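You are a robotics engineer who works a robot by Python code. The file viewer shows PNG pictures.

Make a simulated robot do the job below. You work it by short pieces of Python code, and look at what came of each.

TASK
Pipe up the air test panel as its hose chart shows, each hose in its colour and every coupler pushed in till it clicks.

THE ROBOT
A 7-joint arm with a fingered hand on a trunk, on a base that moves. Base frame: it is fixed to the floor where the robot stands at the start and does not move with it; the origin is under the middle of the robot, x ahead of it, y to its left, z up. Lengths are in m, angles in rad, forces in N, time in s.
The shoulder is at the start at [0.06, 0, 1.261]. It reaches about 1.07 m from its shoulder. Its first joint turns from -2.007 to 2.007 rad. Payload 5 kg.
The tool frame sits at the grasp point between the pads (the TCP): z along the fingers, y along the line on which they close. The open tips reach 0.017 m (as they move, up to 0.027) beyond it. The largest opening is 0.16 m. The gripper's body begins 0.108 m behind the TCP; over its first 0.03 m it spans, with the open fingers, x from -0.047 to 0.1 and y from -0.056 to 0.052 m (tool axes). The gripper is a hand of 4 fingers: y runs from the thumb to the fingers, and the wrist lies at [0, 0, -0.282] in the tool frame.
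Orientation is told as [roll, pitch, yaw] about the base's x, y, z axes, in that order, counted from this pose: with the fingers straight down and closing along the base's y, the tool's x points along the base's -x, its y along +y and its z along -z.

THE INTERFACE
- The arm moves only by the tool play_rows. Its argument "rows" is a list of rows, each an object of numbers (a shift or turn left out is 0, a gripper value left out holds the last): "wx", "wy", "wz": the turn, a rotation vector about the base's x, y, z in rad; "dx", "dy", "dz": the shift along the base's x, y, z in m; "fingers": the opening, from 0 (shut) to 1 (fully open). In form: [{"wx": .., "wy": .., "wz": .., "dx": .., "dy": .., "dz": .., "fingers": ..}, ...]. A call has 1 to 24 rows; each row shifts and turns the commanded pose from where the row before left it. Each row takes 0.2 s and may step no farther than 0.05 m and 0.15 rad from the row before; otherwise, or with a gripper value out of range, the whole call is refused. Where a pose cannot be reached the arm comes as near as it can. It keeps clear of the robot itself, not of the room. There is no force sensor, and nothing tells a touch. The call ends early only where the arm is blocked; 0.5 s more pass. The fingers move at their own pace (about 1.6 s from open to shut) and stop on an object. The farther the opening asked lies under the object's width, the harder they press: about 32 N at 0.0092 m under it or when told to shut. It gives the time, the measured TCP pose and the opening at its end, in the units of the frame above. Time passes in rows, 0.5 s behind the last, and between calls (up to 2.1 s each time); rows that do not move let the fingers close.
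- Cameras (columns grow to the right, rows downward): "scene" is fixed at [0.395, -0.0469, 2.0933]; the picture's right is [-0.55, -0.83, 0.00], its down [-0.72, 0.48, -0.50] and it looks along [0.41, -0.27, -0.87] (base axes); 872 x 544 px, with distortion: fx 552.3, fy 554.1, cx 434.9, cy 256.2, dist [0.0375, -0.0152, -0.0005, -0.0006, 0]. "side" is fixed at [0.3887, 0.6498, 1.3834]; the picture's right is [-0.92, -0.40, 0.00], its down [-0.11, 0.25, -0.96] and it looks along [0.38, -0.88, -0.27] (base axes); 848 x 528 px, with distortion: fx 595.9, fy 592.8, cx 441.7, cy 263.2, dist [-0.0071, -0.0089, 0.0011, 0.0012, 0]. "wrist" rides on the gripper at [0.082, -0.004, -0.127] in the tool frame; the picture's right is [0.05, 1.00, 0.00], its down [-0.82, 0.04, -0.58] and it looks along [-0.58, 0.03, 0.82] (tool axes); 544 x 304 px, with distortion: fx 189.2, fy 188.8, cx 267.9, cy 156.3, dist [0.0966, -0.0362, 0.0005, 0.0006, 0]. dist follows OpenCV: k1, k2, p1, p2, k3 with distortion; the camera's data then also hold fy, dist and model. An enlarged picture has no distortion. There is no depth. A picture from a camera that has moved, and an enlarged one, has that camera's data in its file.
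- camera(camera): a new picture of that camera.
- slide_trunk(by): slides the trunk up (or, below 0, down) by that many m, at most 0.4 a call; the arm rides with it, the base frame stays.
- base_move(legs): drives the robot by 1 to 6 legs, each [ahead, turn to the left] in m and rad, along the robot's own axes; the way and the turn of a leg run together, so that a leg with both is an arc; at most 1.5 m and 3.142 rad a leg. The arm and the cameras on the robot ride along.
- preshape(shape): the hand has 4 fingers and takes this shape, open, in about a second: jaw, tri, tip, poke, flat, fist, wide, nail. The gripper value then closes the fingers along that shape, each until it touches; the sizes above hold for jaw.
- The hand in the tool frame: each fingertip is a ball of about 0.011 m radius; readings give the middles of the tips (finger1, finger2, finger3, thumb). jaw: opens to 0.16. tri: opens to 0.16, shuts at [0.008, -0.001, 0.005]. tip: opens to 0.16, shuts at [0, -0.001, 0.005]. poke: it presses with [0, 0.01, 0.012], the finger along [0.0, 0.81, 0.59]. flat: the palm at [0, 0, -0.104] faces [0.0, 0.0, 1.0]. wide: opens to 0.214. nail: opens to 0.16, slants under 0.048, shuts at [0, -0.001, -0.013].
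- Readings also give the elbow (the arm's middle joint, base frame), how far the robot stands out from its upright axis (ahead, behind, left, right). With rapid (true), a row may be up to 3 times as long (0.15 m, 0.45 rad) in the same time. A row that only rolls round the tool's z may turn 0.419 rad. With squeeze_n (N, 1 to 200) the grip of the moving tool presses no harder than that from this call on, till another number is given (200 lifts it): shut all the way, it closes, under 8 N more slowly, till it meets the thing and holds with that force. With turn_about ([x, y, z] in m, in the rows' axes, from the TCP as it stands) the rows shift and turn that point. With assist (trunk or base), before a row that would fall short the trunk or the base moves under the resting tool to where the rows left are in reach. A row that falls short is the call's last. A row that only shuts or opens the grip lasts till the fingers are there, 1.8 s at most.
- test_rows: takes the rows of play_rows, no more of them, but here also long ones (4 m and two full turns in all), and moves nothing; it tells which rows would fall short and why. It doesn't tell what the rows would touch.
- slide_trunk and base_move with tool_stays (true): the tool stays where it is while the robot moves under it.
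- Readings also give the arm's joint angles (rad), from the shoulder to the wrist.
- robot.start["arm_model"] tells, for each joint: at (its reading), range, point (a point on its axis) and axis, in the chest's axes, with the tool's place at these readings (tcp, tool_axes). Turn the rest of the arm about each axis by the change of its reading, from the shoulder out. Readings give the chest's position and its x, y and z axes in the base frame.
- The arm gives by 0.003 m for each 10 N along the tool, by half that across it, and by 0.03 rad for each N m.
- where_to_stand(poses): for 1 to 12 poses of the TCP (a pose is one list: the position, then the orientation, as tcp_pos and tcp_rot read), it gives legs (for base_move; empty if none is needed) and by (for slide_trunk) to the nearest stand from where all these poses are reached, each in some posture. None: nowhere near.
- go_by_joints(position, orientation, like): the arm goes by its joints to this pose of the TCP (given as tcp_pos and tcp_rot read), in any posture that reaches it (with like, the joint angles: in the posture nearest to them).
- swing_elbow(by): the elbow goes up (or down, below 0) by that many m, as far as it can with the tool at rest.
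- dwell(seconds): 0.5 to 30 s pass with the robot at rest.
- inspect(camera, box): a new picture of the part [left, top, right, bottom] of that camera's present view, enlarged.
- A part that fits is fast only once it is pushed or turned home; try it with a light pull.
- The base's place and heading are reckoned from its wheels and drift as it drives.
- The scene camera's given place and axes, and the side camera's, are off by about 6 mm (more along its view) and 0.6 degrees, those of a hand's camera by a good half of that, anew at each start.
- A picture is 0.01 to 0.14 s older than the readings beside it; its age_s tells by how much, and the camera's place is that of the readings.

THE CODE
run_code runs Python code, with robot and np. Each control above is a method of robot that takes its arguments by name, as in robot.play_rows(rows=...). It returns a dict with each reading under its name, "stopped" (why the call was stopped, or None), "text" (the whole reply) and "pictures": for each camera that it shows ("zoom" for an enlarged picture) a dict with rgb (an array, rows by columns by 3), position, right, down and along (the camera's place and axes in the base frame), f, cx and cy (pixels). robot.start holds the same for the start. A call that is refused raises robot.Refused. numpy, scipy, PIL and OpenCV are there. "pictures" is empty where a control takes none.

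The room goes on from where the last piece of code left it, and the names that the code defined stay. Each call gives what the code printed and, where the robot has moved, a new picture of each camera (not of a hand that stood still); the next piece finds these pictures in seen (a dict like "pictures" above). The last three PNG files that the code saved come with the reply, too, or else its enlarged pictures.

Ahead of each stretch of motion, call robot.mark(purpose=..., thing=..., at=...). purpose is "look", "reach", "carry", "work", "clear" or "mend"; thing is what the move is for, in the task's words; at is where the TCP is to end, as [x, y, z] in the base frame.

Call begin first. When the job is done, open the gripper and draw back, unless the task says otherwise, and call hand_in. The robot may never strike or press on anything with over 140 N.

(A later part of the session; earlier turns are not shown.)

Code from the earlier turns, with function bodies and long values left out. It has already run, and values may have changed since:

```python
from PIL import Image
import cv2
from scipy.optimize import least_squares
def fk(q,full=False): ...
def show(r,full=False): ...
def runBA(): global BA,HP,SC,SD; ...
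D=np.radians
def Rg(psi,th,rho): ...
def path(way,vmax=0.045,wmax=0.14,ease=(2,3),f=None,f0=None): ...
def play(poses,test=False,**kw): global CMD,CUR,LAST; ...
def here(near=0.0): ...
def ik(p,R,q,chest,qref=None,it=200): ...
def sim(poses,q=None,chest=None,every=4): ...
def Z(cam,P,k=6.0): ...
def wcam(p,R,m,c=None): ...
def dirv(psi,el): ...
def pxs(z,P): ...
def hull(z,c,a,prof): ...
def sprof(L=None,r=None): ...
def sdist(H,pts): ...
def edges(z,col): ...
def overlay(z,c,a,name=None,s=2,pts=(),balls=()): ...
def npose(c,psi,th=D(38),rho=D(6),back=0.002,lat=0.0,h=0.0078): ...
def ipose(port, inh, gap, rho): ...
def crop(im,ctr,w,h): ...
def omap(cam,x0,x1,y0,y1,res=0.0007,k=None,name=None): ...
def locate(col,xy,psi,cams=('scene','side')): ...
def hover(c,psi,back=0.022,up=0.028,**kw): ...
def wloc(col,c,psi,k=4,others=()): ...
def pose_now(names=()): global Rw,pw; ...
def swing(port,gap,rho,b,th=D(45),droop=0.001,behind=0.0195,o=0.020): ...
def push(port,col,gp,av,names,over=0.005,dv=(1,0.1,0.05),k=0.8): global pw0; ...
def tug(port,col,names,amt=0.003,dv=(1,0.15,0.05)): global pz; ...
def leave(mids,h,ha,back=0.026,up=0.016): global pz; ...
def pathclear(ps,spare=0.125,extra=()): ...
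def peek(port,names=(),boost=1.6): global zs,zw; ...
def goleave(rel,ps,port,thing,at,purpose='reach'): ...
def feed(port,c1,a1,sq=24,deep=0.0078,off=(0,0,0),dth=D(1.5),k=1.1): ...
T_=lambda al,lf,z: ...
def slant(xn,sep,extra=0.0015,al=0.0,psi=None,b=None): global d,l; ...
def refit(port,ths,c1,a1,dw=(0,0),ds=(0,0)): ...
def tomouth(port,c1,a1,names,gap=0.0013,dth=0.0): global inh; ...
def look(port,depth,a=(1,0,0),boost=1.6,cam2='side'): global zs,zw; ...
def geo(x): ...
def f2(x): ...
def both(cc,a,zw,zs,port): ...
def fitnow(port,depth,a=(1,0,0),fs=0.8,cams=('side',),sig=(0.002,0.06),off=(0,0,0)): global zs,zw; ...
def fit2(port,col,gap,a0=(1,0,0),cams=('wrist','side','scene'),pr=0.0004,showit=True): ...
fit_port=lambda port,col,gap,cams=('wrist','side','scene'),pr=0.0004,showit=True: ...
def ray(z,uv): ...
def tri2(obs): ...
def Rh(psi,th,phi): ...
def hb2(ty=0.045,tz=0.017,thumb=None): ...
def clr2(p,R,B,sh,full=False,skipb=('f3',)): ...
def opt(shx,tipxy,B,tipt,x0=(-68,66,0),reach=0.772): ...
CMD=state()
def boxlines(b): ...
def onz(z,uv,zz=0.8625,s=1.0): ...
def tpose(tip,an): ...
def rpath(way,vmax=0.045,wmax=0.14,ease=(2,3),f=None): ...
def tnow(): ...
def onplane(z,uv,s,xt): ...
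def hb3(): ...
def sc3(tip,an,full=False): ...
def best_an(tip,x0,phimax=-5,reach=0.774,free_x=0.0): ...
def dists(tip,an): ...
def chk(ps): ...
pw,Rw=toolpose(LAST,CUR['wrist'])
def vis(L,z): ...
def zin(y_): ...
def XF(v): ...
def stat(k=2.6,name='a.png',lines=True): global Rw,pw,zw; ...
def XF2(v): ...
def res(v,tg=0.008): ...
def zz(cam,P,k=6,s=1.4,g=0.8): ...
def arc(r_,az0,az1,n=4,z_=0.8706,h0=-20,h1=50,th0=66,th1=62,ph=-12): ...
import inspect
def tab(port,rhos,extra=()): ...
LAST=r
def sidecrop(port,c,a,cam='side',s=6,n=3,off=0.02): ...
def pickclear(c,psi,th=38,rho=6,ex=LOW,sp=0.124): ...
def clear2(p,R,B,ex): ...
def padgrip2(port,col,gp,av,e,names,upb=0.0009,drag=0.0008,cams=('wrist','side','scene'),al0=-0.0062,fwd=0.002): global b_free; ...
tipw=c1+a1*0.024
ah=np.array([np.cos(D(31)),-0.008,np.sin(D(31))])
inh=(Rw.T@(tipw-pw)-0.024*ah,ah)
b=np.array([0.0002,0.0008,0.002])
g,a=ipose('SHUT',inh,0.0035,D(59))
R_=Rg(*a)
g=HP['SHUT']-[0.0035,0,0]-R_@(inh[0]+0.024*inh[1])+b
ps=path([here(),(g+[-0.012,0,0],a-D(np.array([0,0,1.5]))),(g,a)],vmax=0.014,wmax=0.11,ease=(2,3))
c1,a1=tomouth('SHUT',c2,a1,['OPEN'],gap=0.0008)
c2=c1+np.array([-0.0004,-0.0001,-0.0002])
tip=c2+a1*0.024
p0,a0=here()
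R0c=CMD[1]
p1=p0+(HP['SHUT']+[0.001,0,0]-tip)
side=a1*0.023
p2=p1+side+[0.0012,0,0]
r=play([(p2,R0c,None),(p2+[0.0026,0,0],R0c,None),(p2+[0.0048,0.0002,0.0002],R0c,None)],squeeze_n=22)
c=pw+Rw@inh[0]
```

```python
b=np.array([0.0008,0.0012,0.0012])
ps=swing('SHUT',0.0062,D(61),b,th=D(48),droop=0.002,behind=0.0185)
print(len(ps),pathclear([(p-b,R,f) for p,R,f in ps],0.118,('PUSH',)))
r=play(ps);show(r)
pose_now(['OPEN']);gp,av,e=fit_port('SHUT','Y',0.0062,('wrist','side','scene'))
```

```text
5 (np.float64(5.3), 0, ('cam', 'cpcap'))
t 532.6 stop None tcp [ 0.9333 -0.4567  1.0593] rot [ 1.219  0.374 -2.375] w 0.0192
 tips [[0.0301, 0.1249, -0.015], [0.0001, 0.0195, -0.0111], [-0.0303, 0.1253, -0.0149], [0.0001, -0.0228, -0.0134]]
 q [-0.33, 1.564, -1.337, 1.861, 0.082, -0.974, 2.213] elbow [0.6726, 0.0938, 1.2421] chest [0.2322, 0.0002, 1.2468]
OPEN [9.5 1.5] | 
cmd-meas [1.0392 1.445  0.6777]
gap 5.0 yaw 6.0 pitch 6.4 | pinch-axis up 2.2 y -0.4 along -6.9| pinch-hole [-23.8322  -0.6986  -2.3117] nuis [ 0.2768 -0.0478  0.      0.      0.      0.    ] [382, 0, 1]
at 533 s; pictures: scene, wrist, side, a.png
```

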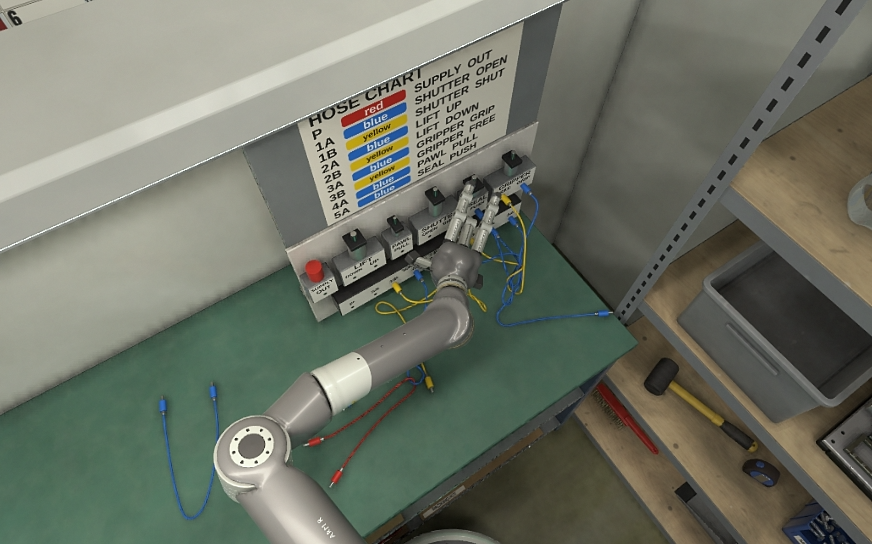

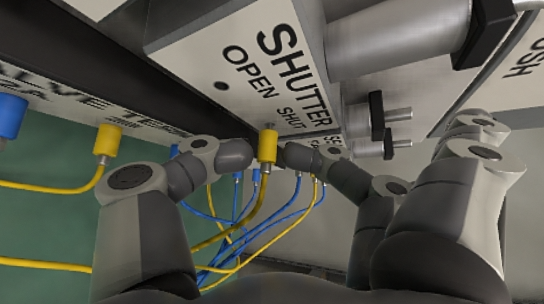

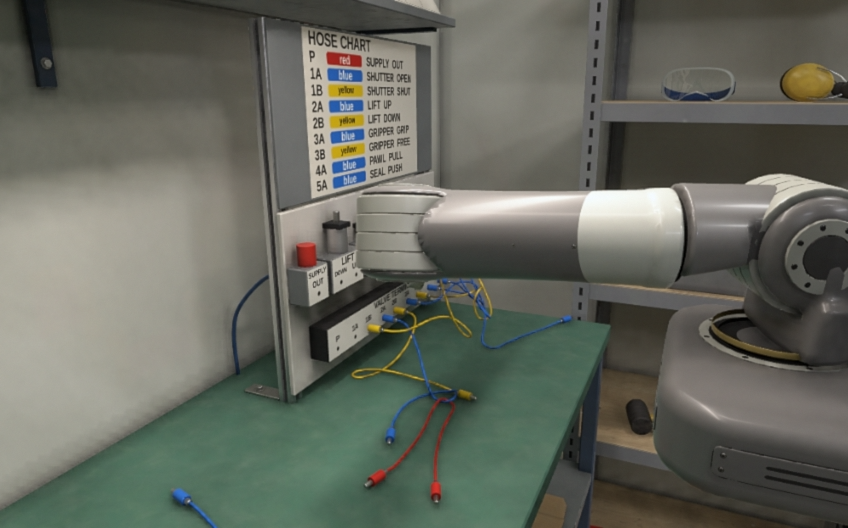

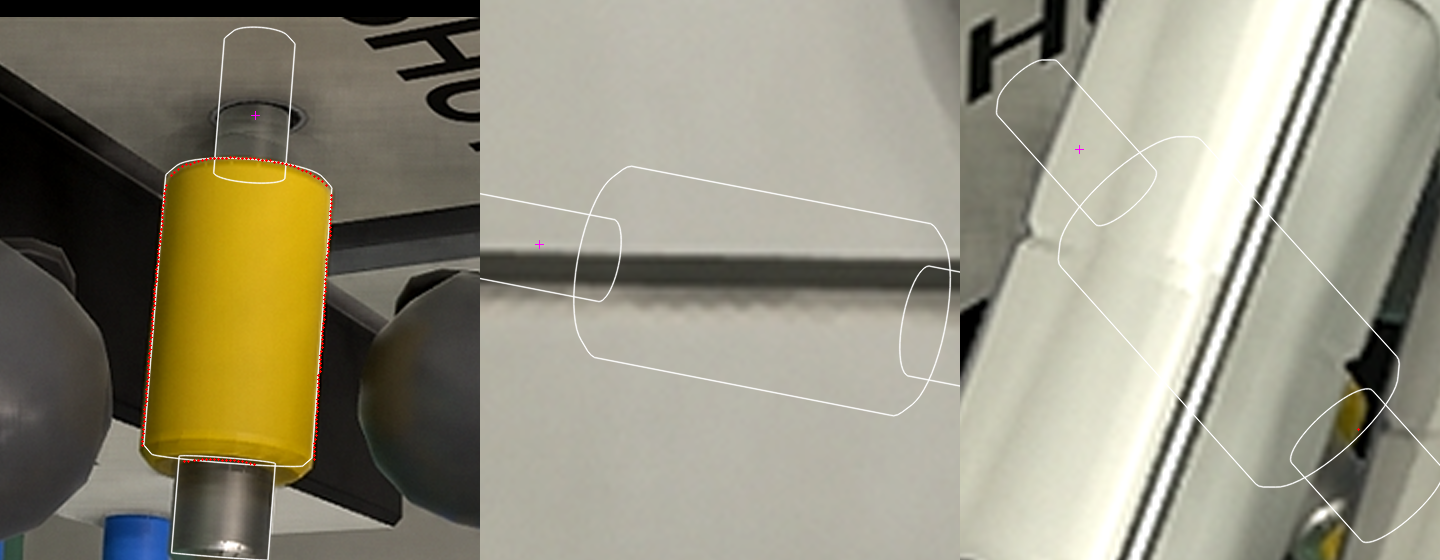

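```python
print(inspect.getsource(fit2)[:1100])
def fit3(port,col,gap,a0=(1,0,0),cams=('wrist',),sig_t=0.08,pr=0.0004,minal=0.0):
    piv=HP[port]+[0.003,0,0];c=piv-[gap+0.015,0,0]
    V=[wcam(pw,Rw,BA['m'],Z('wrist',c,5)) if k=='wrist' else Z(k,c,6) for k in cams]
    E=[edges(z,col) for z in V];sc=[((c-z['position'])@z['along'])/z['f'] for z in V]
    a0=np.array(a0,float);x0=np.r_[gap,np.arctan2(a0[1],a0[0]),np.arcsin(a0[2]),np.zeros(2*len(V))];x=x0.copy()
    def geo(x): a=dirv(x[1],x[2]);return piv-a*(x[0]+0.015),a
    def dist(x,i,e):
        cc,a=geo(x);return sdist(hull(V[i],cc,a,sprof()),e-x[3+2*i:5+2*i]/sc[i])*sc[i]
    sg=np.sign(dist(x,0,np.array([[-1e4,-1e4]]))[0])
    T=np.array(LAST['fingertips'])
    for gin,gout in((0.0015,0.003),(0.0008,0.002),(0.0005,0.0012),(0.0003,0.0008)):
        sel=[];cc,a=geo(x)
        for i,e in enumerate(E):
            if len(e)==0: sel.append(e);continue
            z=V[i];u0=pxs(z,cc)[0];d=pxs(z,cc+a*0.01)[0]-u0;d/=np.linalg.norm(d);rel=(e-u0)*sc[i];al=rel@d;lt=rel@np.array([-d[1],d[0]])
            ok=~((al<-0.004)&(np.abs(lt)<0.0056))
            for t in (T[1],T[3]):
                P=pw+Rw@t;ok&=np.linalg.norm(e-pxs(z,P)[0],axis=1)*((P-z['position'])@z['along'])/z['f']>0.0118
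            dd=sg*dist(x,i,e);sel.append(e[ok&(dd>-gin)&(dd<gout)])
        def f(x):
            r=[]
            for i,e in enumerate(sel):
                if len(e)>5:
                    dd=sg*dist(x,i,e)/0.0002;dd=np.sign(dd)*np.sqrt(2*np.log1p(dd**2/2));r.append(dd*np.sqrt(25/max(len(e),60)))
            return np.concatenate(r+[x[3:]/pr,(x[1:3]-x0[1:3])/sig_t])
        x=least_squares(f,x,x_scale=np.r_[.001,.03,.03,[.001]*(2*len(V))],max_nfev=30).x
    cc,a=geo(x);mid=pw+Rw@((T[1]+T[3])/2);e=mid-cc;u=np.cross(Rw[:,1],[1,0,0]);al=e@a;e=e-a*al
    print('gap %.1f yaw %.1f pitch %.1f inplane %.1f| pinch-axis up %.1f y %.1f along %.1f| pinch-hole'%(x[0]*1000,*np.degrees(x[1:3]),np.degrees(a@u),e@u*1000,e@Rw[:,1]*1000,al*1000),(mid-HP[port])*1000,'nuis',x[3:]*1000,[len(s) for s in sel])
    ims=[]
    for i,z in enumerate(V):
        z=dict(z);z['cx']+=x[3+2*i]/sc[i];z['cy']+=x[4+2*i]/sc[i];s=int(round(sc[i]/0.000075));z['rgb']=np.clip((z['rgb'].astype(float)-10)*1.3,0,255).astype(np.uint8)
        im=overlay(z,cc,a,None,s,pts=[HP[port]])
        for q in sel[i][::2]: cv2.circle(im,(int((q[0]+.5)*s),int((q[1]+.5)*s)),1,(255,0,0),-1)
        ims.append(crop(im,pxs(z,cc+a*0.001)[0]*s,480,600))
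    Image.fromarray(np.hstack(ims)).save('a.png')
    return x[0],a,e
gp,av,e=fit3('SHUT','Y',0.0055,(1,0,0.06))
```

```text
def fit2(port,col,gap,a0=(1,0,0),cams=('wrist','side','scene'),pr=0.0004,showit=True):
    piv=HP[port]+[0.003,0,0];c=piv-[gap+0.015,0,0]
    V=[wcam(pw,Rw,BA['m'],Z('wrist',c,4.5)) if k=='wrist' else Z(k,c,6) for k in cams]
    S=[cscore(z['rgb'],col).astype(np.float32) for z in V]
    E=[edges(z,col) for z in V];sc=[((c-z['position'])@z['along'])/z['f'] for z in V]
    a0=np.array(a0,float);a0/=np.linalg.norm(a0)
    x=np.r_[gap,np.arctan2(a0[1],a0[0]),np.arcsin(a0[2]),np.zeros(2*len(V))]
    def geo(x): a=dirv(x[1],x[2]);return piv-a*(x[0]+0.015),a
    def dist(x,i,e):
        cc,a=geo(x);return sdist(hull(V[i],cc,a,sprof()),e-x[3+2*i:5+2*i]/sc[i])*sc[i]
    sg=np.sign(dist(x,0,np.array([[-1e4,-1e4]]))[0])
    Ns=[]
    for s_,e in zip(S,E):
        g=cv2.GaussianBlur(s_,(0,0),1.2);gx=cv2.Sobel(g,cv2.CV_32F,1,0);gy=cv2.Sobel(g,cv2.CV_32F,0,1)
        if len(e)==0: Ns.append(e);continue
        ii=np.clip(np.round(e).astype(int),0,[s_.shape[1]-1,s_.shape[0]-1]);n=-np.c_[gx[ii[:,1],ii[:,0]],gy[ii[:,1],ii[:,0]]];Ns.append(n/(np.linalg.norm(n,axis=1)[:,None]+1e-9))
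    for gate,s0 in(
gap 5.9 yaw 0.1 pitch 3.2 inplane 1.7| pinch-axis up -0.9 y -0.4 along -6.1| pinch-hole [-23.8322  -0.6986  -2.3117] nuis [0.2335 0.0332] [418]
at 533 s; pictures: a.png
```

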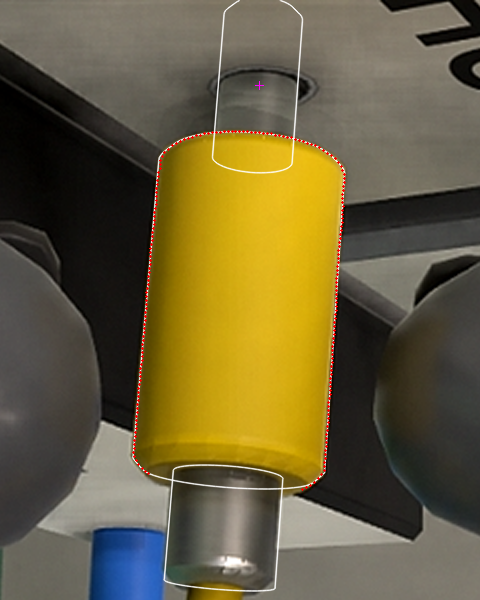

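```python
FC=('wrist',)
def fit_port(port,col,gap,cams=None): return fit3(port,col,gap,(1,0,0),FC,sig_t=0.05)
e=e-0.0003*np.cross(Rw[:,1],[1,0,0])
gp,av,e=padgrip2('SHUT','Y',gp,av,e,['OPEN'],upb=0.0008,drag=0.0006)
```

```text
t 534.2 stop None tcp [ 0.9351 -0.4552  1.0607] rot [ 1.218  0.376 -2.377] w 0.0076
 tips [[0.0304, 0.1083, -0.002], [0.0002, 0.013, -0.0118], [-0.0303, 0.1072, -0.0002], [0.0001, -0.0156, -0.0144]]
 q [-0.333, 1.557, -1.337, 1.862, 0.073, -0.969, 2.211] elbow [0.6712, 0.0917, 1.2467] chest [0.232, -0.0002, 1.2468]
OPEN [  1.9 -12.2] | 
cmd-meas [1.6692 1.8037 1.8417]
gap 5.6 yaw 0.6 pitch -0.4 inplane 0.3| pinch-axis up 0.4 y -0.8 along -5.6| pinch-hole [-23.1986   0.4524  -0.302 ] nuis [-0.0051  0.0478] [190]
at 534 s; pictures: scene, wrist, side, a.png
```

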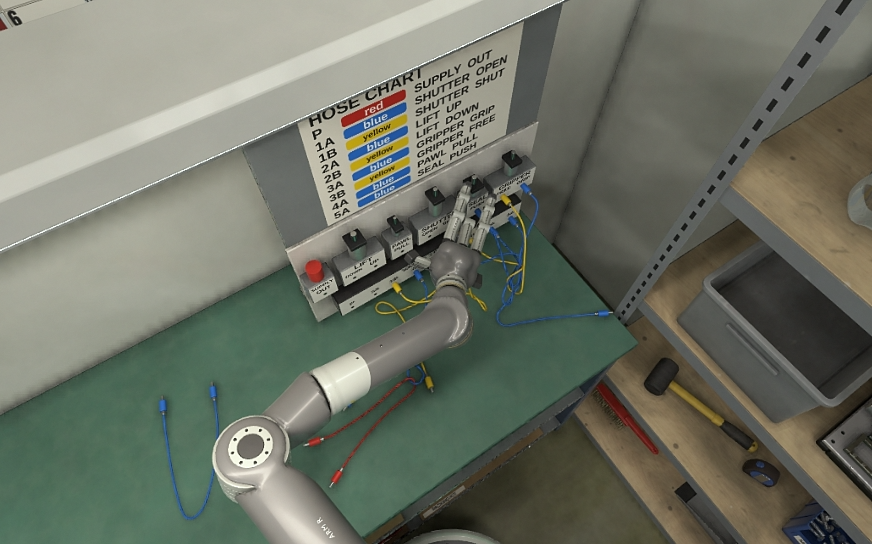

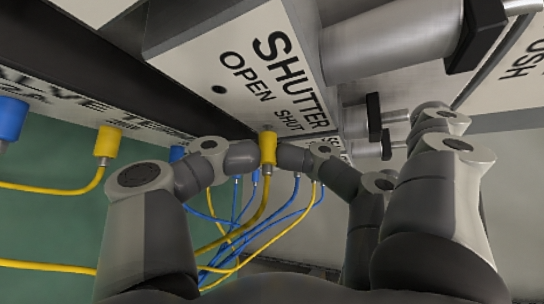

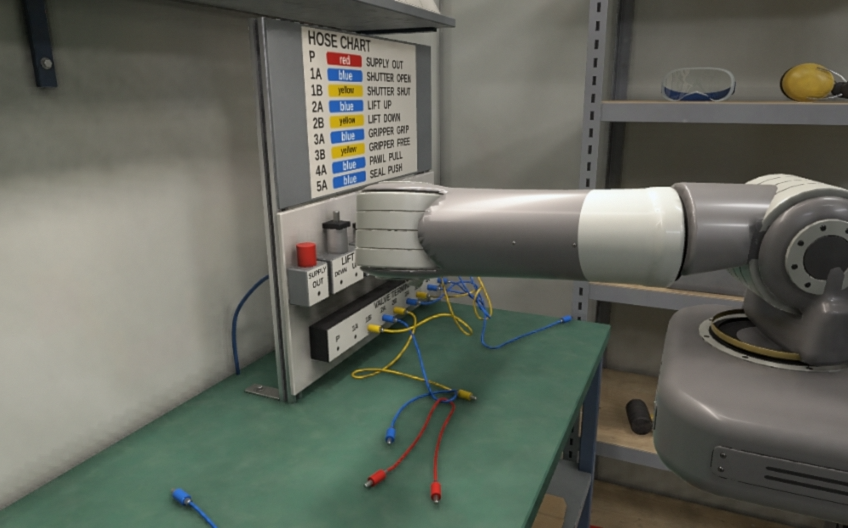

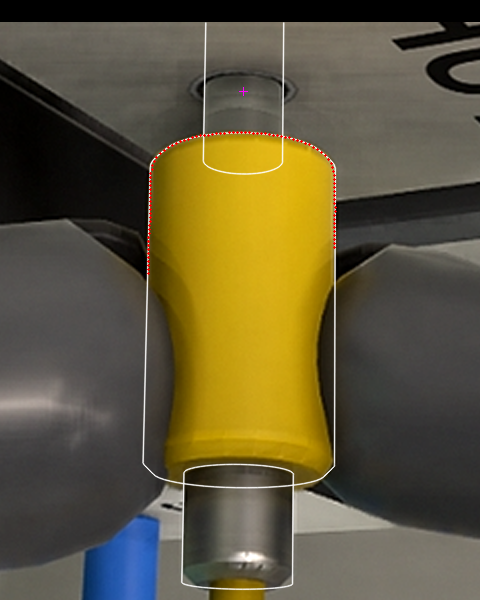

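```python
gp,av,e=push('SHUT','Y',gp,av,['OPEN'],over=0.008,dv=(1,0.08,0.02),k=0.5)
```

```text
t 535.5 stop None tcp [ 0.9429 -0.4556  1.0606] rot [ 1.219  0.374 -2.378] w 0.0078
 tips [[0.03, 0.0958, 0.0039], [0.0004, 0.0125, -0.0128], [-0.0293, 0.1085, -0.001], [0.0001, -0.0156, -0.0144]]
 q [-0.328, 1.555, -1.333, 1.838, 0.063, -0.941, 2.204] elbow [0.6742, 0.0901, 1.2452] chest [0.2324, -0.0003, 1.2466]
OPEN [ -0.6 -17.9] | 
cmd-meas [7.612  3.2109 2.1273]
hand moved [ 6.6431 -0.256  -0.133 ]
gap -0.3 yaw 0.3 pitch -1.3 inplane -0.4| pinch-axis up 0.3 y -1.2 along -5.1| pinch-hole [-16.8434   0.6873  -0.4432] nuis [0.0463 0.0616] [183]
at 535 s; pictures: scene, wrist, side, a.png
```

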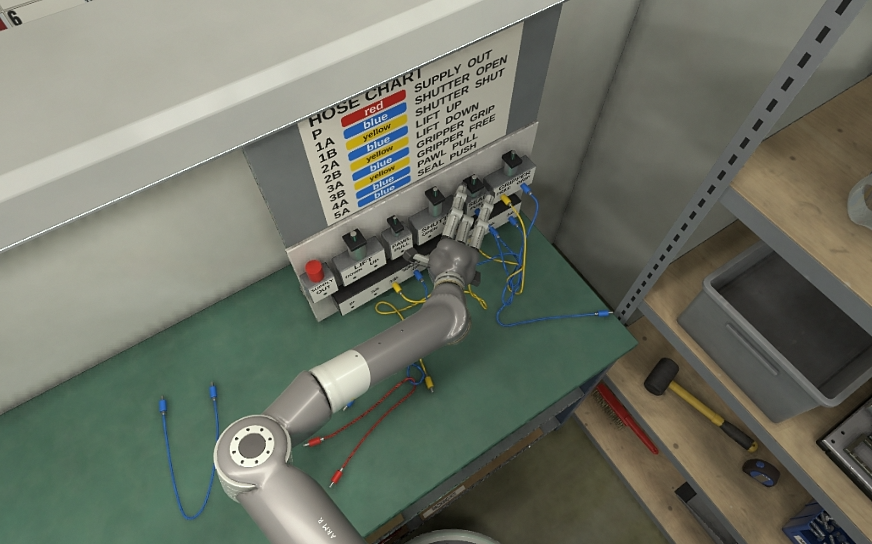

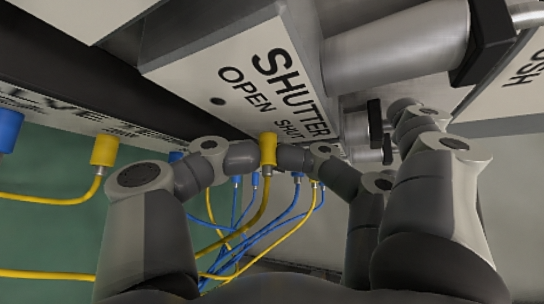

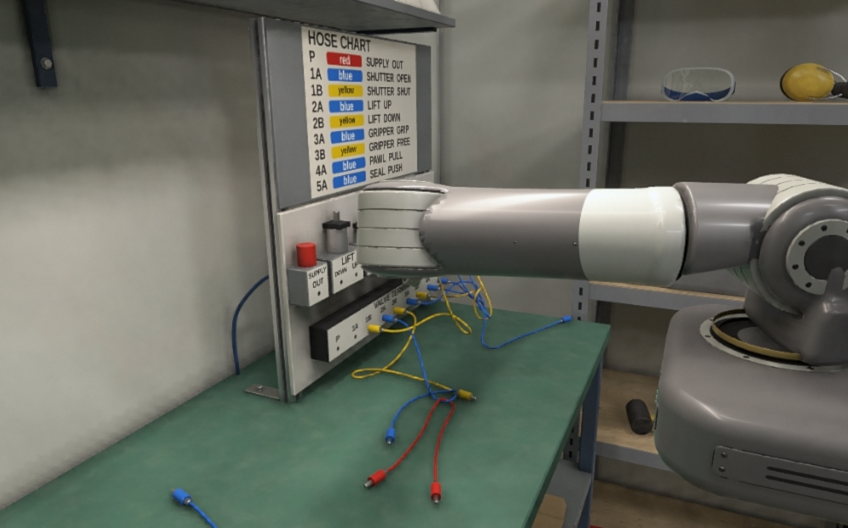

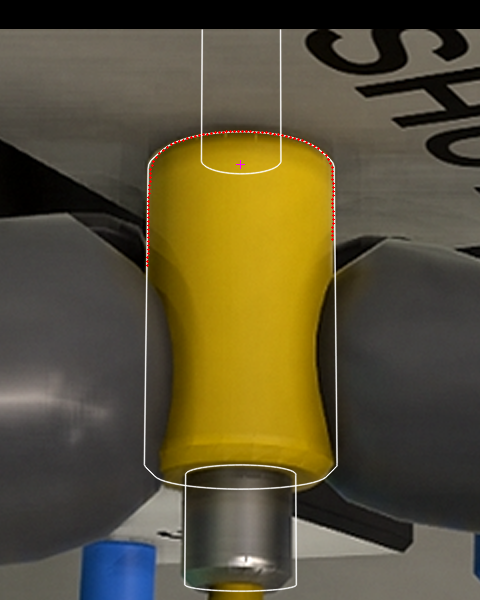

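```python
gp,av,e=tug('SHUT','Y',['OPEN'])
Image.open('a.png').save('c.png')
xB=locate('B',(0.972,0.167),D(-12),cams=('scene',));Image.fromarray(omap('side',0.52,1.05,-0.55,0.15,0.0007)).save('b.png')
```

```text
t 536.3 stop None tcp [ 0.9409 -0.4552  1.0606] rot [ 1.22   0.375 -2.372] w 0.0062
 tips [[0.03, 0.0958, 0.0039], [0.0, 0.0138, -0.0117], [-0.0293, 0.1085, -0.001], [0.0001, -0.0156, -0.0144]]
 q [-0.328, 1.557, -1.339, 1.847, 0.072, -0.962, 2.211] elbow [0.6712, 0.0874, 1.2402] chest [0.2343, 0.0012, 1.2445]
OPEN [ -1.2 -11.6] | 
cmd-meas [-3.3151 -0.0436  0.8077]
gap -0.6 yaw 0.8 pitch 0.1 inplane 0.8| pinch-axis up 0.5 y -0.7 along -5.9| pinch-hole [-17.3149   0.4618  -0.4394] nuis [0.0154 0.0469] [201]
coupler [0.9716 0.1657 0.8674] -13.986572087173828 4.426456472289825e-05 [183]
at 536 s; pictures: scene, wrist, side, c.png, a.png, b.png
```

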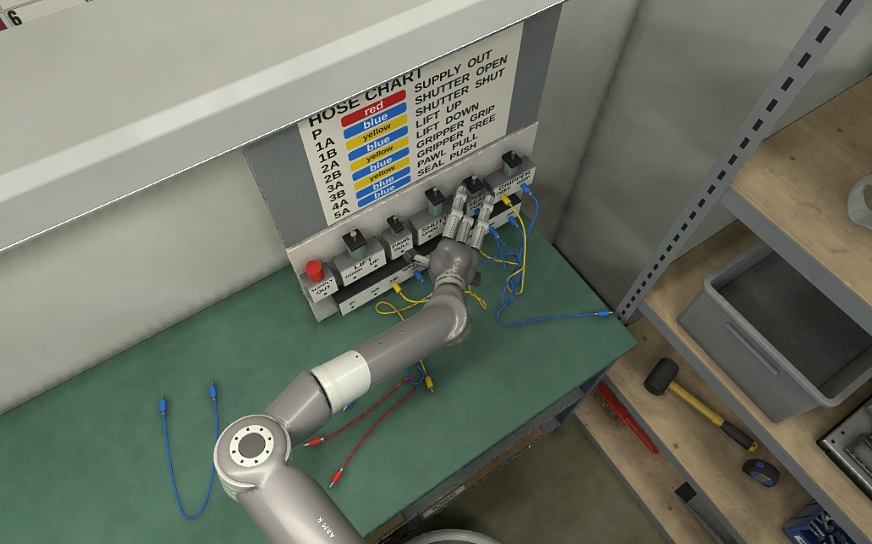

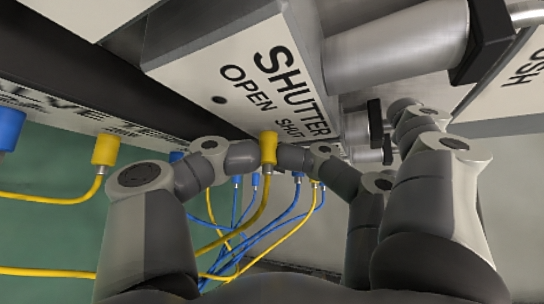

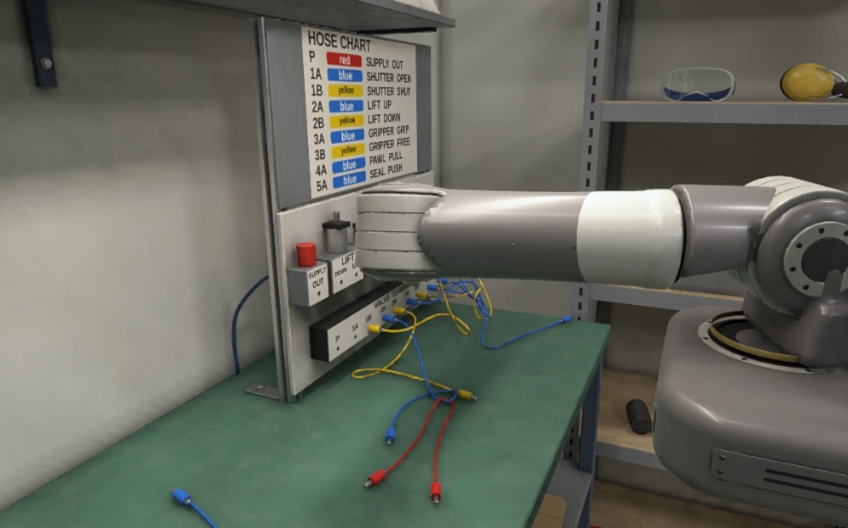

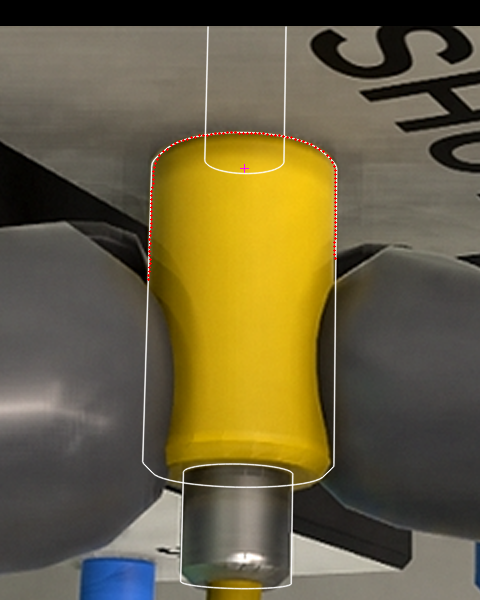

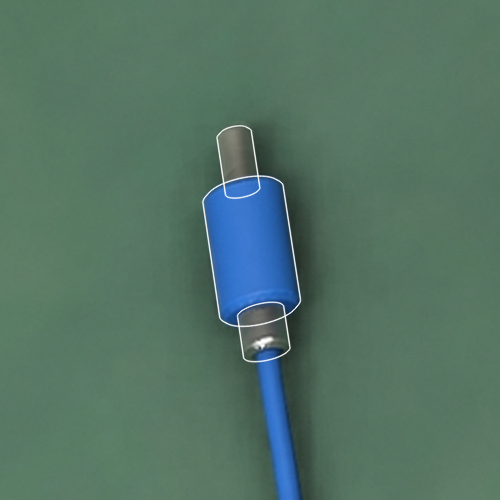

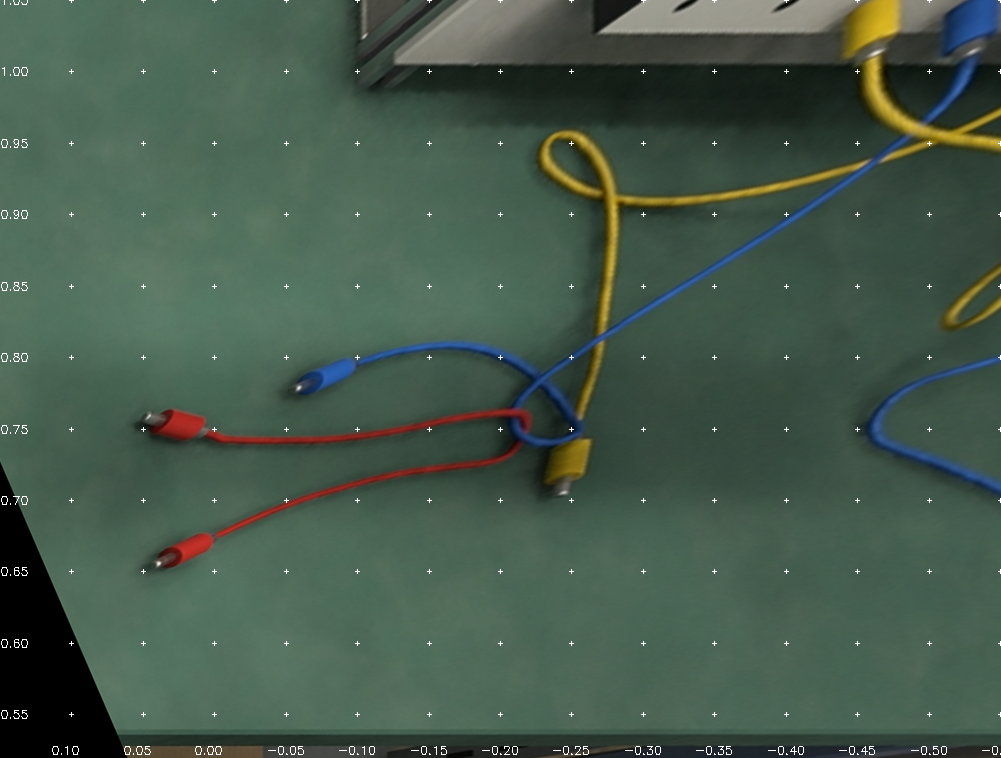

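```python
xL=locate('Y',(0.728,-0.245),D(168),cams=('side','scene'))
Image.fromarray(np.vstack([zz('side',[0.74,-0.235,0.868],6,1.2),zz('scene',[0.74,-0.235,0.868],6,1.2)[:,:1018]][:1])).save('b.png')
Image.fromarray(omap('side',0.66,0.83,-0.32,-0.10,0.00025)).save('c.png')
```

```text
coupler [ 0.7264 -0.2472  0.8674] 167.2577252067417 0.00022937632472852065 [212, 173]
at 536 s; pictures: a.png, b.png, c.png
```

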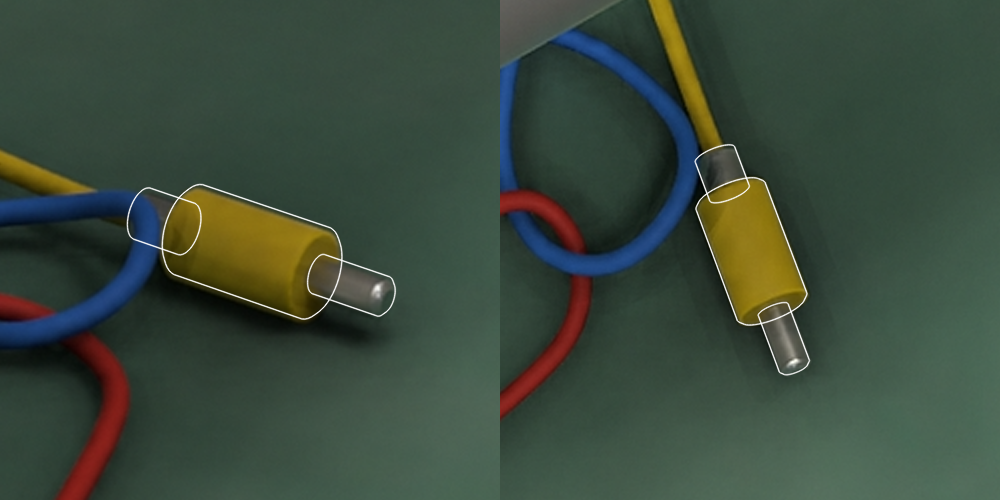

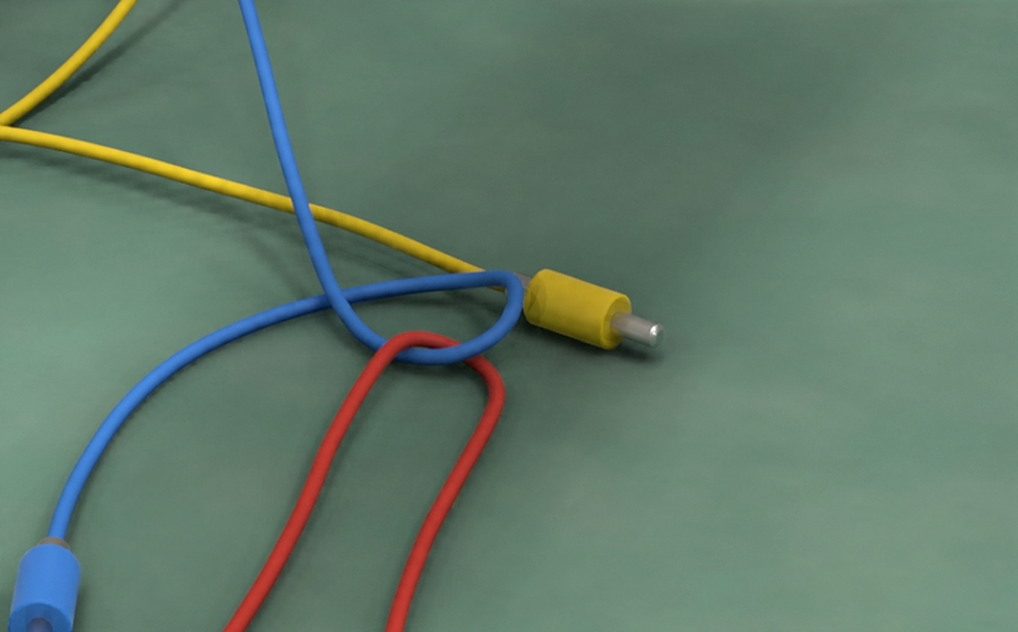

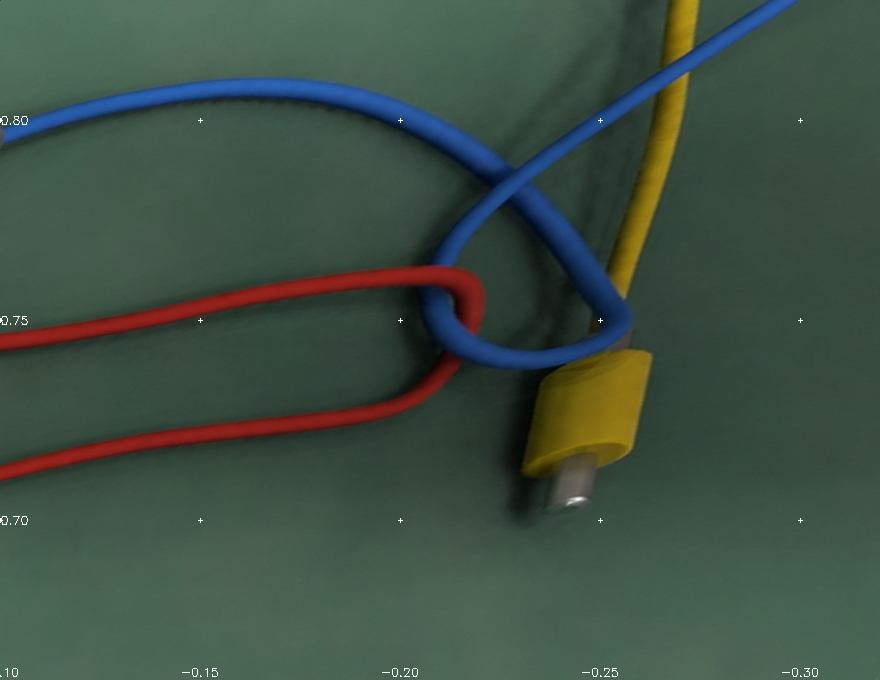

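```python
dL=dirv(xL[3],0);psr=xL[3]-np.pi
gL,aL,d=npose(xL[:3]+0.005*dL,psr,th=D(9),rho=D(3),back=0,lat=0.0005,h=0.005)
h=gL+[-0.004,0,0.028]
rel,ps=leave([([0.83,-0.37,1.085],[-3,42,45]),([0.735,-0.27,0.98],[-10,16,12])],h,aL)
q=sim(ps,every=3);print(pathclear(ps,0.124,('PUSH',)))
gE,aE=np.array([0.598,-0.233,0.869]),D(np.array([-18,2,8.]))
q=sim(path([(gL,aL),(gL+[-0.02,0.004,0.016],aL),(gE+[0.02,-0.004,0.014],aE),(gE,aE)]),q,every=2)
h2,ha2=hover(xB[:3],xB[3],back=0.016,up=0.026,lat=0.002)
q=sim(path([(gE,aE),(gE+[0.005,0.01,0.05],aE),(np.array([0.80,0.0,0.97]),D(np.array([-15,25,7.]))),(h2,ha2)]),q,every=3)
```

```text
0 [-0.35  1.54 -1.34  1.9   0.07 -1.    2.21] 0.0 elbow [0.67 0.1  1.25] wrist [ 0.72 -0.28  1.16]
3 [-0.53  1.25 -1.36  2.21 -0.29 -0.97  2.39] 0.0 elbow [0.63 0.16 1.36] wrist [ 0.65 -0.22  1.23]
6 [-0.6   0.93 -1.31  2.27 -1.   -0.67  2.82] 0.0 elbow [0.58 0.15 1.47] wrist [ 0.65 -0.19  1.27]
8 [-0.41  0.73 -1.05  2.22 -1.57 -0.51  3.  ] 0.0749 elbow [0.56 0.08 1.52] wrist [ 0.66 -0.19  1.26]
9 [-0.37  0.83 -1.04  2.18 -1.57 -0.68  3.  ] 0.1241 elbow [0.58 0.08 1.49] wrist [ 0.67 -0.21  1.23]
10 [-0.29  0.86 -0.95  2.16 -1.57 -0.71  3.  ] 0.1351 elbow [0.6  0.06 1.48] wrist [ 0.67 -0.21  1.2 ]
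11 [-0.23  0.89 -0.87  2.13 -1.57 -0.7   3.  ] 0.1369 elbow [0.61 0.04 1.47] wrist [ 0.68 -0.22  1.18]
12 [-0.19  0.9  -0.84  2.12 -1.57 -0.7   3.  ] 0.1369 elbow [0.61 0.03 1.47] wrist [ 0.68 -0.22  1.17]
(np.float64(26.0), 0, ('f1', 'cshcap'))
0 [-0.12  0.89 -0.74  2.13 -1.57 -0.61  3.  ] 0.1158 elbow [0.61 0.01 1.47] wrist [ 0.67 -0.22  1.15]
1 [-0.12  0.84 -0.74  2.19 -1.57 -0.58  3.  ] 0.1015 elbow [0.6  0.01 1.48] wrist [ 0.65 -0.22  1.16]
2 [-0.25  0.9  -0.87  2.25 -1.57 -0.64  3.  ] 0.1339 elbow [0.61 0.05 1.46] wrist [ 0.64 -0.2   1.16]
3 [-0.3   0.94 -0.92  2.29 -1.57 -0.66  3.  ] 0.1474 elbow [0.61 0.07 1.45] wrist [ 0.62 -0.2   1.16]
4 [-0.23  0.88 -0.84  2.33 -1.57 -0.56  3.  ] 0.1176 elbow [0.61 0.04 1.47] wrist [ 0.61 -0.19  1.16]
5 [-0.16  0.85 -0.76  2.35 -1.57 -0.48  3.  ] 0.0983 elbow [0.6  0.02 1.48] wrist [ 0.6  -0.19  1.15]
0 [-0.25  0.87 -0.87  2.36 -1.57 -0.57  3.  ] 0.1177 elbow [0.6  0.05 1.47] wrist [ 0.6  -0.19  1.16]
1 [-0.42  0.91 -1.05  2.37 -1.57 -0.74  3.  ] 0.1532 elbow [0.6  0.1  1.47] wrist [ 0.6  -0.19  1.19]
2 [-0.58  0.91 -1.16  2.39 -1.57 -0.8   3.  ] 0.1869 elbow [0.58 0.14 1.47] wrist [ 0.62 -0.15  1.22]
3 [-0.7   0.86 -1.17  2.41 -1.57 -0.75  3.  ] 0.2042 elbow [0.55 0.17 1.48] wrist [ 0.63 -0.12  1.22]
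4 [-0.79  0.82 -1.15  2.41 -1.57 -0.67  3.  ] 0.2182 elbow [0.53 0.19 1.5 ] wrist [ 0.64 -0.08  1.23]
5 [-0.87  0.78 -1.12  2.39 -1.57 -0.57  3.  ] 0.23 elbow [0.5  0.2  1.51] wrist [ 0.65 -0.04  1.23]
6 [-0.93  0.75 -1.07  2.36 -1.57 -0.48  3.  ] 0.2402 elbow [0.49 0.2  1.51] wrist [ 0.66 -0.01  1.23]
7 [-0.96  0.74 -1.01  2.32 -1.57 -0.39  3.  ] 0.2502 elbow [0.48 0.21 1.52] wrist [0.68 0.03 1.23]
8 [-1.    0.76 -0.97  2.27 -1.57 -0.33  3.  ] 0.2655 elbow [0.47 0.22 1.51] wrist [0.69 0.06 1.22]
9 [-1.03  0.81 -0.94  2.2  -1.57 -0.29  3.  ] 0.2852 elbow [0.47 0.24 1.5 ] wrist [0.71 0.1  1.21]
10 [-1.04  0.86 -0.9   2.12 -1.57 -0.24  3.  ] 0.3011 elbow [0.48 0.25 1.48] wrist [0.73 0.13 1.2 ]
12 [-0.88  0.9  -0.61  1.91 -0.7   0.07  3.  ] 0.0001 elbow [0.52 0.24 1.46] wrist [0.76 0.19 1.16]
15 [-0.91  1.05 -0.61  1.74 -0.61  0.11  3.  ] 0.0001 elbow [0.53 0.26 1.41] wrist [0.79 0.24 1.12]
at 536 s; pictures: none, as the robot has not moved
```

```python
def family(p,R,chest,n=150,seed=0):
    rng=np.random.default_rng(seed);S=[]
    for i in range(n):
        q0=np.array([rng.uniform(-1.5,1),rng.uniform(0.5,1.8),rng.uniform(-2,1.5),rng.uniform(0.8,2.2),rng.uniform(-2.8,2.8),rng.uniform(-2,2),rng.uniform(-3,3)])
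        q,e=ik(p,R,q0,chest,it=60)
        if e<5e-4: S.append(q)
    S=np.array(S);S=S[np.lexsort((S[:,2],np.sign(S[:,6]-0.8)))]
    last=None
    for q in S:
        if last is None or np.abs(q-last).max()>0.3: print(np.round(q,2),np.round(fk(q,True)[2][3]+chest,2));last=q
    return S
ch=np.array(LAST['chest position'])
g2,a2,d=npose(xB[:3],xB[3],lat=0.002,back=-0.0005,h=0.006)
S=family(g2,Rg(*a2),ch)
print('1A');ih=(np.array([-0.001,-0.0023,0.001]),np.array([np.cos(D(33)),0.0,np.sin(D(33))]));g3,a3=ipose('1A',ih,0.005,D(35));S3=family(g3,Rg(*a3),ch)
```

```text
[-0.85  2.62 -2.57  1.66 -0.09 -1.81 -0.69] [0.46 0.15 0.93]
[-1.24  2.29 -1.88  1.66 -0.57 -1.42 -1.14] [0.43 0.27 1.  ]
[-1.3   1.91 -1.5   1.66 -0.96 -1.01 -1.47] [0.43 0.34 1.11]
[-1.23  1.6  -1.23  1.66 -1.27 -0.66 -1.68] [0.46 0.35 1.22]
[-1.06  1.29 -0.88  1.66 -1.75 -0.25 -1.74] [0.51 0.32 1.33]
[-0.99  1.22 -0.78  1.66 -2.06 -0.15 -1.57] [0.52 0.3  1.35]
[-0.94  1.18 -0.7   1.66 -2.54 -0.1  -1.17] [0.53 0.28 1.36]
[-0.92  1.16 -0.67  1.66 -2.86 -0.08 -0.87] [0.54 0.28 1.37]
[-0.88  1.14 -0.62  1.66  2.86 -0.09 -0.35] [0.54 0.27 1.38]
[-0.84  1.12 -0.57  1.66  2.41 -0.11  0.08] [0.55 0.26 1.38]
[-0.83  1.11 -0.54  1.66 -0.93  0.13 -3.  ] [0.55 0.25 1.39]
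[-0.82  1.1  -0.54  1.66  2.26 -0.13  0.22] [0.55 0.25 1.39]
[-0.77  1.08 -0.46  1.66 -1.22  0.18 -2.79] [0.56 0.24 1.4 ]
[-0.74  1.07 -0.43  1.66  1.95 -0.21  0.5 ] [0.57 0.23 1.4 ]
[-0.7   1.05 -0.37  1.66 -1.39  0.25 -2.71] [0.57 0.22 1.4 ]
[-0.69  1.05 -0.36  1.66  1.85 -0.26  0.58] [0.58 0.22 1.41]
[-0.64  1.03 -0.29  1.66 -1.5   0.31 -2.68] [0.58 0.2  1.41]
[-0.58  1.02 -0.2   1.66  1.74 -0.38  0.66] [0.59 0.19 1.41]
[-0.47  1.01 -0.07  1.66 -1.71  0.48 -2.69] [0.61 0.16 1.42]
[-0.39  1.01  0.03  1.66  1.64 -0.56  0.71] [0.61 0.14 1.42]
[-0.36  1.01  0.07  1.66 -1.81  0.59 -2.73] [0.62 0.13 1.42]
[-0.32  1.01  0.13  1.66  1.61 -0.63  0.71] [0.62 0.12 1.42]
[-0.08  1.07  0.44  1.66 -2.06  0.87 -2.89] [0.65 0.05 1.4 ]
[-0.08  1.07  0.45  1.66  1.54 -0.88  0.72] [0.65 0.05 1.4 ]
[-0.03  1.09  0.51  1.66 -2.11  0.93 -2.92] [0.65 0.03 1.39]
[ 0.06  1.15  0.64  1.66  1.49 -1.04  0.7 ] [0.66 0.   1.37]
[ 0.07  1.15  0.65  1.66 -2.22  1.05 -3.  ] [0.66 0.   1.37]
[ 0.1   1.18  0.7   1.66  1.48 -1.09  0.7 ] [ 0.66 -0.01  1.36]
[ 0.32  1.43  1.06  1.66  1.38 -1.44  0.64] [ 0.67 -0.09  1.28]
[ 0.43  1.74  1.36  1.66  1.25 -1.76  0.55] [ 0.66 -0.12  1.17]
[ 0.43  2.2   1.79  1.66  0.97 -2.06  0.3 ] [ 0.6  -0.1   1.02]
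[ 0.01  2.62  2.57  1.66  0.45 -2.07 -0.18] [0.52 0.02 0.93]
[-0.85  2.62 -2.57  1.66  1.92  1.81  1.31] [0.46 0.15 0.93]
[-1.2   2.36 -1.98  1.66  1.79  1.51  1.21] [0.43 0.25 0.98]
[-1.29  2.09 -1.67  1.66  1.7   1.21  1.15] [0.42 0.32 1.06]
[-1.26  1.69 -1.31  1.66  1.57  0.76  1.12] [0.45 0.35 1.19]
[-1.15  1.42 -1.05  1.66  1.44  0.43  1.16] [0.48 0.34 1.28]
[-1.    1.23 -0.8   1.66  1.08  0.17  1.44] [0.52 0.3  1.35]
[-0.96  1.19 -0.73  1.66  0.76  0.11  1.73] [0.53 0.29 1.36]
[-0.93  1.17 -0.68  1.66  0.37  0.09  2.1 ] [0.54 0.28 1.37]
[-0.9   1.15 -0.65  1.66 -0.    0.08  2.45] [0.54 0.27 1.37]
[-0.87  1.13 -0.61  1.66 -0.46  0.09  2.87] [0.55 0.27 1.38]
[ 0.29  1.39  1.01  1.66 -2.54  1.39  3.  ] [ 0.67 -0.08  1.29]
1A
[-0.65  2.5  -2.03  1.98 -0.15 -1.62 -2.07] [0.51 0.12 0.94]
[-0.74  2.34 -1.85  1.98  2.    1.48  0.02] [0.53 0.17 0.98]
[-0.8   2.03 -1.61  1.98  1.98  1.21 -0.13] [0.56 0.22 1.07]
[-0.8   1.88 -1.51  1.98 -0.57 -1.08 -2.76] [0.58 0.24 1.12]
[-0.78  1.71 -1.41  1.98  2.02  0.92 -0.3 ] [0.59 0.24 1.19]
[-0.78  1.7  -1.4   1.98 -0.63 -0.92 -2.96] [0.59 0.24 1.19]
[-0.73  1.5  -1.27  1.98  2.09  0.73 -0.46] [0.61 0.23 1.26]
[-0.57  1.16 -0.98  1.98  2.43  0.43 -0.96] [0.62 0.17 1.38]
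[-0.47  1.04 -0.84  1.98  2.73  0.35 -1.34] [0.62 0.13 1.42]
[-0.21  0.87 -0.51  1.98 -2.86  0.36 -2.25] [0.61 0.05 1.47]
[-0.06  0.82 -0.34  1.98  0.69 -0.43  0.78] [0.6  0.01 1.48]
[-0.06  0.82 -0.34  1.98 -2.66  0.43 -2.58] [0.6  0.01 1.48]
[-0.05  0.82 -0.33  1.98  0.7  -0.43  0.76] [0.6  0.   1.48]
[-0.03  0.81 -0.3   1.98 -2.63  0.44 -2.64] [ 0.6  -0.    1.48]
[-0.01  0.81 -0.28  1.98  0.75 -0.45  0.7 ] [ 0.6  -0.01  1.48]
[ 0.08  0.79 -0.17  1.98 -2.55  0.5  -2.82] [ 0.6  -0.03  1.49]
[ 0.09  0.79 -0.16  1.98  0.85 -0.51  0.57] [ 0.6  -0.03  1.49]
[ 0.23  0.78 -0.    1.98 -2.5   0.58 -3.  ] [ 0.59 -0.07  1.49]
[ 0.26  0.79  0.03  1.98  0.96 -0.6   0.41] [ 0.59 -0.07  1.49]
[ 0.54  0.83  0.36  1.98  1.07 -0.78  0.22] [ 0.57 -0.15  1.48]
[ 0.81  0.95  0.69  1.98  1.14 -1.    0.06] [ 0.54 -0.22  1.44]
[ 1.06  1.21  1.04  1.98  1.16 -1.3  -0.12] [ 0.5  -0.3   1.36]
[ 1.24  1.67  1.38  1.98  1.1  -1.7  -0.35] [ 0.46 -0.35  1.2 ]
[ 1.23  2.27  1.79  1.98  0.86 -2.02 -0.75] [ 0.43 -0.27  1.  ]
[ 1.01  2.6   2.19  1.98  0.61 -2.05 -1.08] [ 0.44 -0.17  0.93]
[-0.72  1.46 -1.24  1.98 -0.67 -0.69  3.  ] [0.61 0.23 1.28]
[-0.64  1.27 -1.09  1.98 -0.61 -0.52  2.68] [0.62 0.2  1.34]
[-0.55  1.14 -0.96  1.98 -0.45 -0.42  2.34] [0.62 0.16 1.39]
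[-0.47  1.05 -0.85  1.98 -0.25 -0.36  2.01] [0.62 0.13 1.42]
[-0.4   0.98 -0.75  1.98 -0.03 -0.33  1.71] [0.62 0.11 1.44]
[-0.31  0.92 -0.64  1.98  0.22 -0.34  1.38] [0.61 0.08 1.45]
[-0.2   0.87 -0.51  1.98  0.46 -0.36  1.07] [0.61 0.05 1.47]
[ 0.49  0.81  0.31  1.98 -2.47  0.75  3.  ] [ 0.57 -0.13  1.48]
[ 0.76  0.92  0.63  1.98 -2.52  0.95  2.73] [ 0.55 -0.21  1.45]
[ 1.02  1.15  0.97  1.98 -2.67  1.24  2.38] [ 0.51 -0.29  1.38]
[ 1.16  1.41  1.2   1.98 -2.86  1.49  2.06] [ 0.48 -0.34  1.29]
at 536 s; pictures: none, as the robot has not moved
```

```python
gL,aL,d=npose(xL[:3],xL[3],th=D(13),rho=D(6.5),back=-0.006,lat=0.0005,h=0.0048)
h=gL+[-0.006,0.001,0.028]
rel,ps=leave([([0.82,-0.37,1.09],[12,42,46]),([0.715,-0.27,1.01],[100,24,15]),(h+[-0.004,0,0.03],[158,15,7])],h,aL)
q=sim(ps,every=4);print(pathclear(ps,0.124,('PUSH',)))
gE,aE=np.array([0.596,-0.232,0.870]),D(np.array([162,13,9.]))
q=sim(path([(gL,aL),(gL+[-0.02,0.004,0.016],aL),(gE+[0.02,-0.004,0.014],aE),(gE,aE)]),q,every=3)
goleave(rel,ps,'SHUT','yellow hose coupler (2B): draw it out from the panel',gL)
xw,z=wloc('Y',xL[:3],xL[3],3.0)
```

```text
0 [-0.35  1.54 -1.34  1.9   0.07 -1.    2.21] 0.0 elbow [0.67 0.1  1.25] wrist [ 0.72 -0.28  1.16]
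4 [-0.37  1.18 -1.39  2.27 -0.29 -1.5   2.36] 0.0 elbow [0.64 0.1  1.38] wrist [ 0.59 -0.27  1.25]
8 [-0.13  1.09 -1.37  2.13 -0.64 -1.95  2.33] 0.0 elbow [0.64 0.01 1.42] wrist [ 0.56 -0.35  1.27]
12 [-0.05  1.19 -1.35  1.9  -0.83 -2.19  2.19] 0.0 elbow [ 0.66 -0.02  1.38] wrist [ 0.62 -0.4   1.27]
16 [-0.12  1.37 -1.41  1.75 -0.9  -2.28  1.9 ] 0.0 elbow [0.68 0.01 1.32] wrist [ 0.71 -0.38  1.25]
20 [-0.26  1.59 -1.52  1.73 -0.86 -2.28  1.48] 0.0 elbow [0.68 0.06 1.23] wrist [ 0.76 -0.32  1.21]
24 [-0.34  1.77 -1.55  1.74 -0.75 -2.22  1.15] 0.0001 elbow [0.66 0.09 1.17] wrist [ 0.77 -0.29  1.17]
(np.float64(25.7), 0, ('f1', 'cshcap'))
0 [-0.35  1.8  -1.53  1.74 -0.73 -2.2   1.14] 0.0 elbow [0.66 0.09 1.16] wrist [ 0.77 -0.29  1.15]
3 [-0.36  1.8  -1.49  2.01 -0.7  -2.26  1.01] 0.0 elbow [0.66 0.1  1.15] wrist [ 0.67 -0.3   1.16]
5 [-0.38  1.84 -1.46  2.07 -0.67 -2.26  0.96] 0.0 elbow [0.65 0.1  1.14] wrist [ 0.64 -0.29  1.14]
t 543.1 stop None tcp [ 0.7143 -0.2453  0.8918] rot [ 0.117  0.23  -0.198] w 0.0226
 tips [[0.0303, 0.1237, -0.0147], [0.0, 0.0217, -0.0118], [-0.0296, 0.1226, -0.0129], [-0.0005, -0.0227, -0.0134]]
 q [-0.34, 1.782, -1.553, 1.738, -0.737, -2.227, 1.161] elbow [0.6623, 0.0908, 1.1653] chest [0.2343, 0.0007, 1.2478]
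cmd-meas [0.5025 0.9863 1.9099] [167.1069  13.2457   6.5273]
coupler [ 0.727  -0.2461  0.8674] 167.09256948259195 0.00018825439604148108 [212]
at 543 s; pictures: scene, wrist, side, a.png
```

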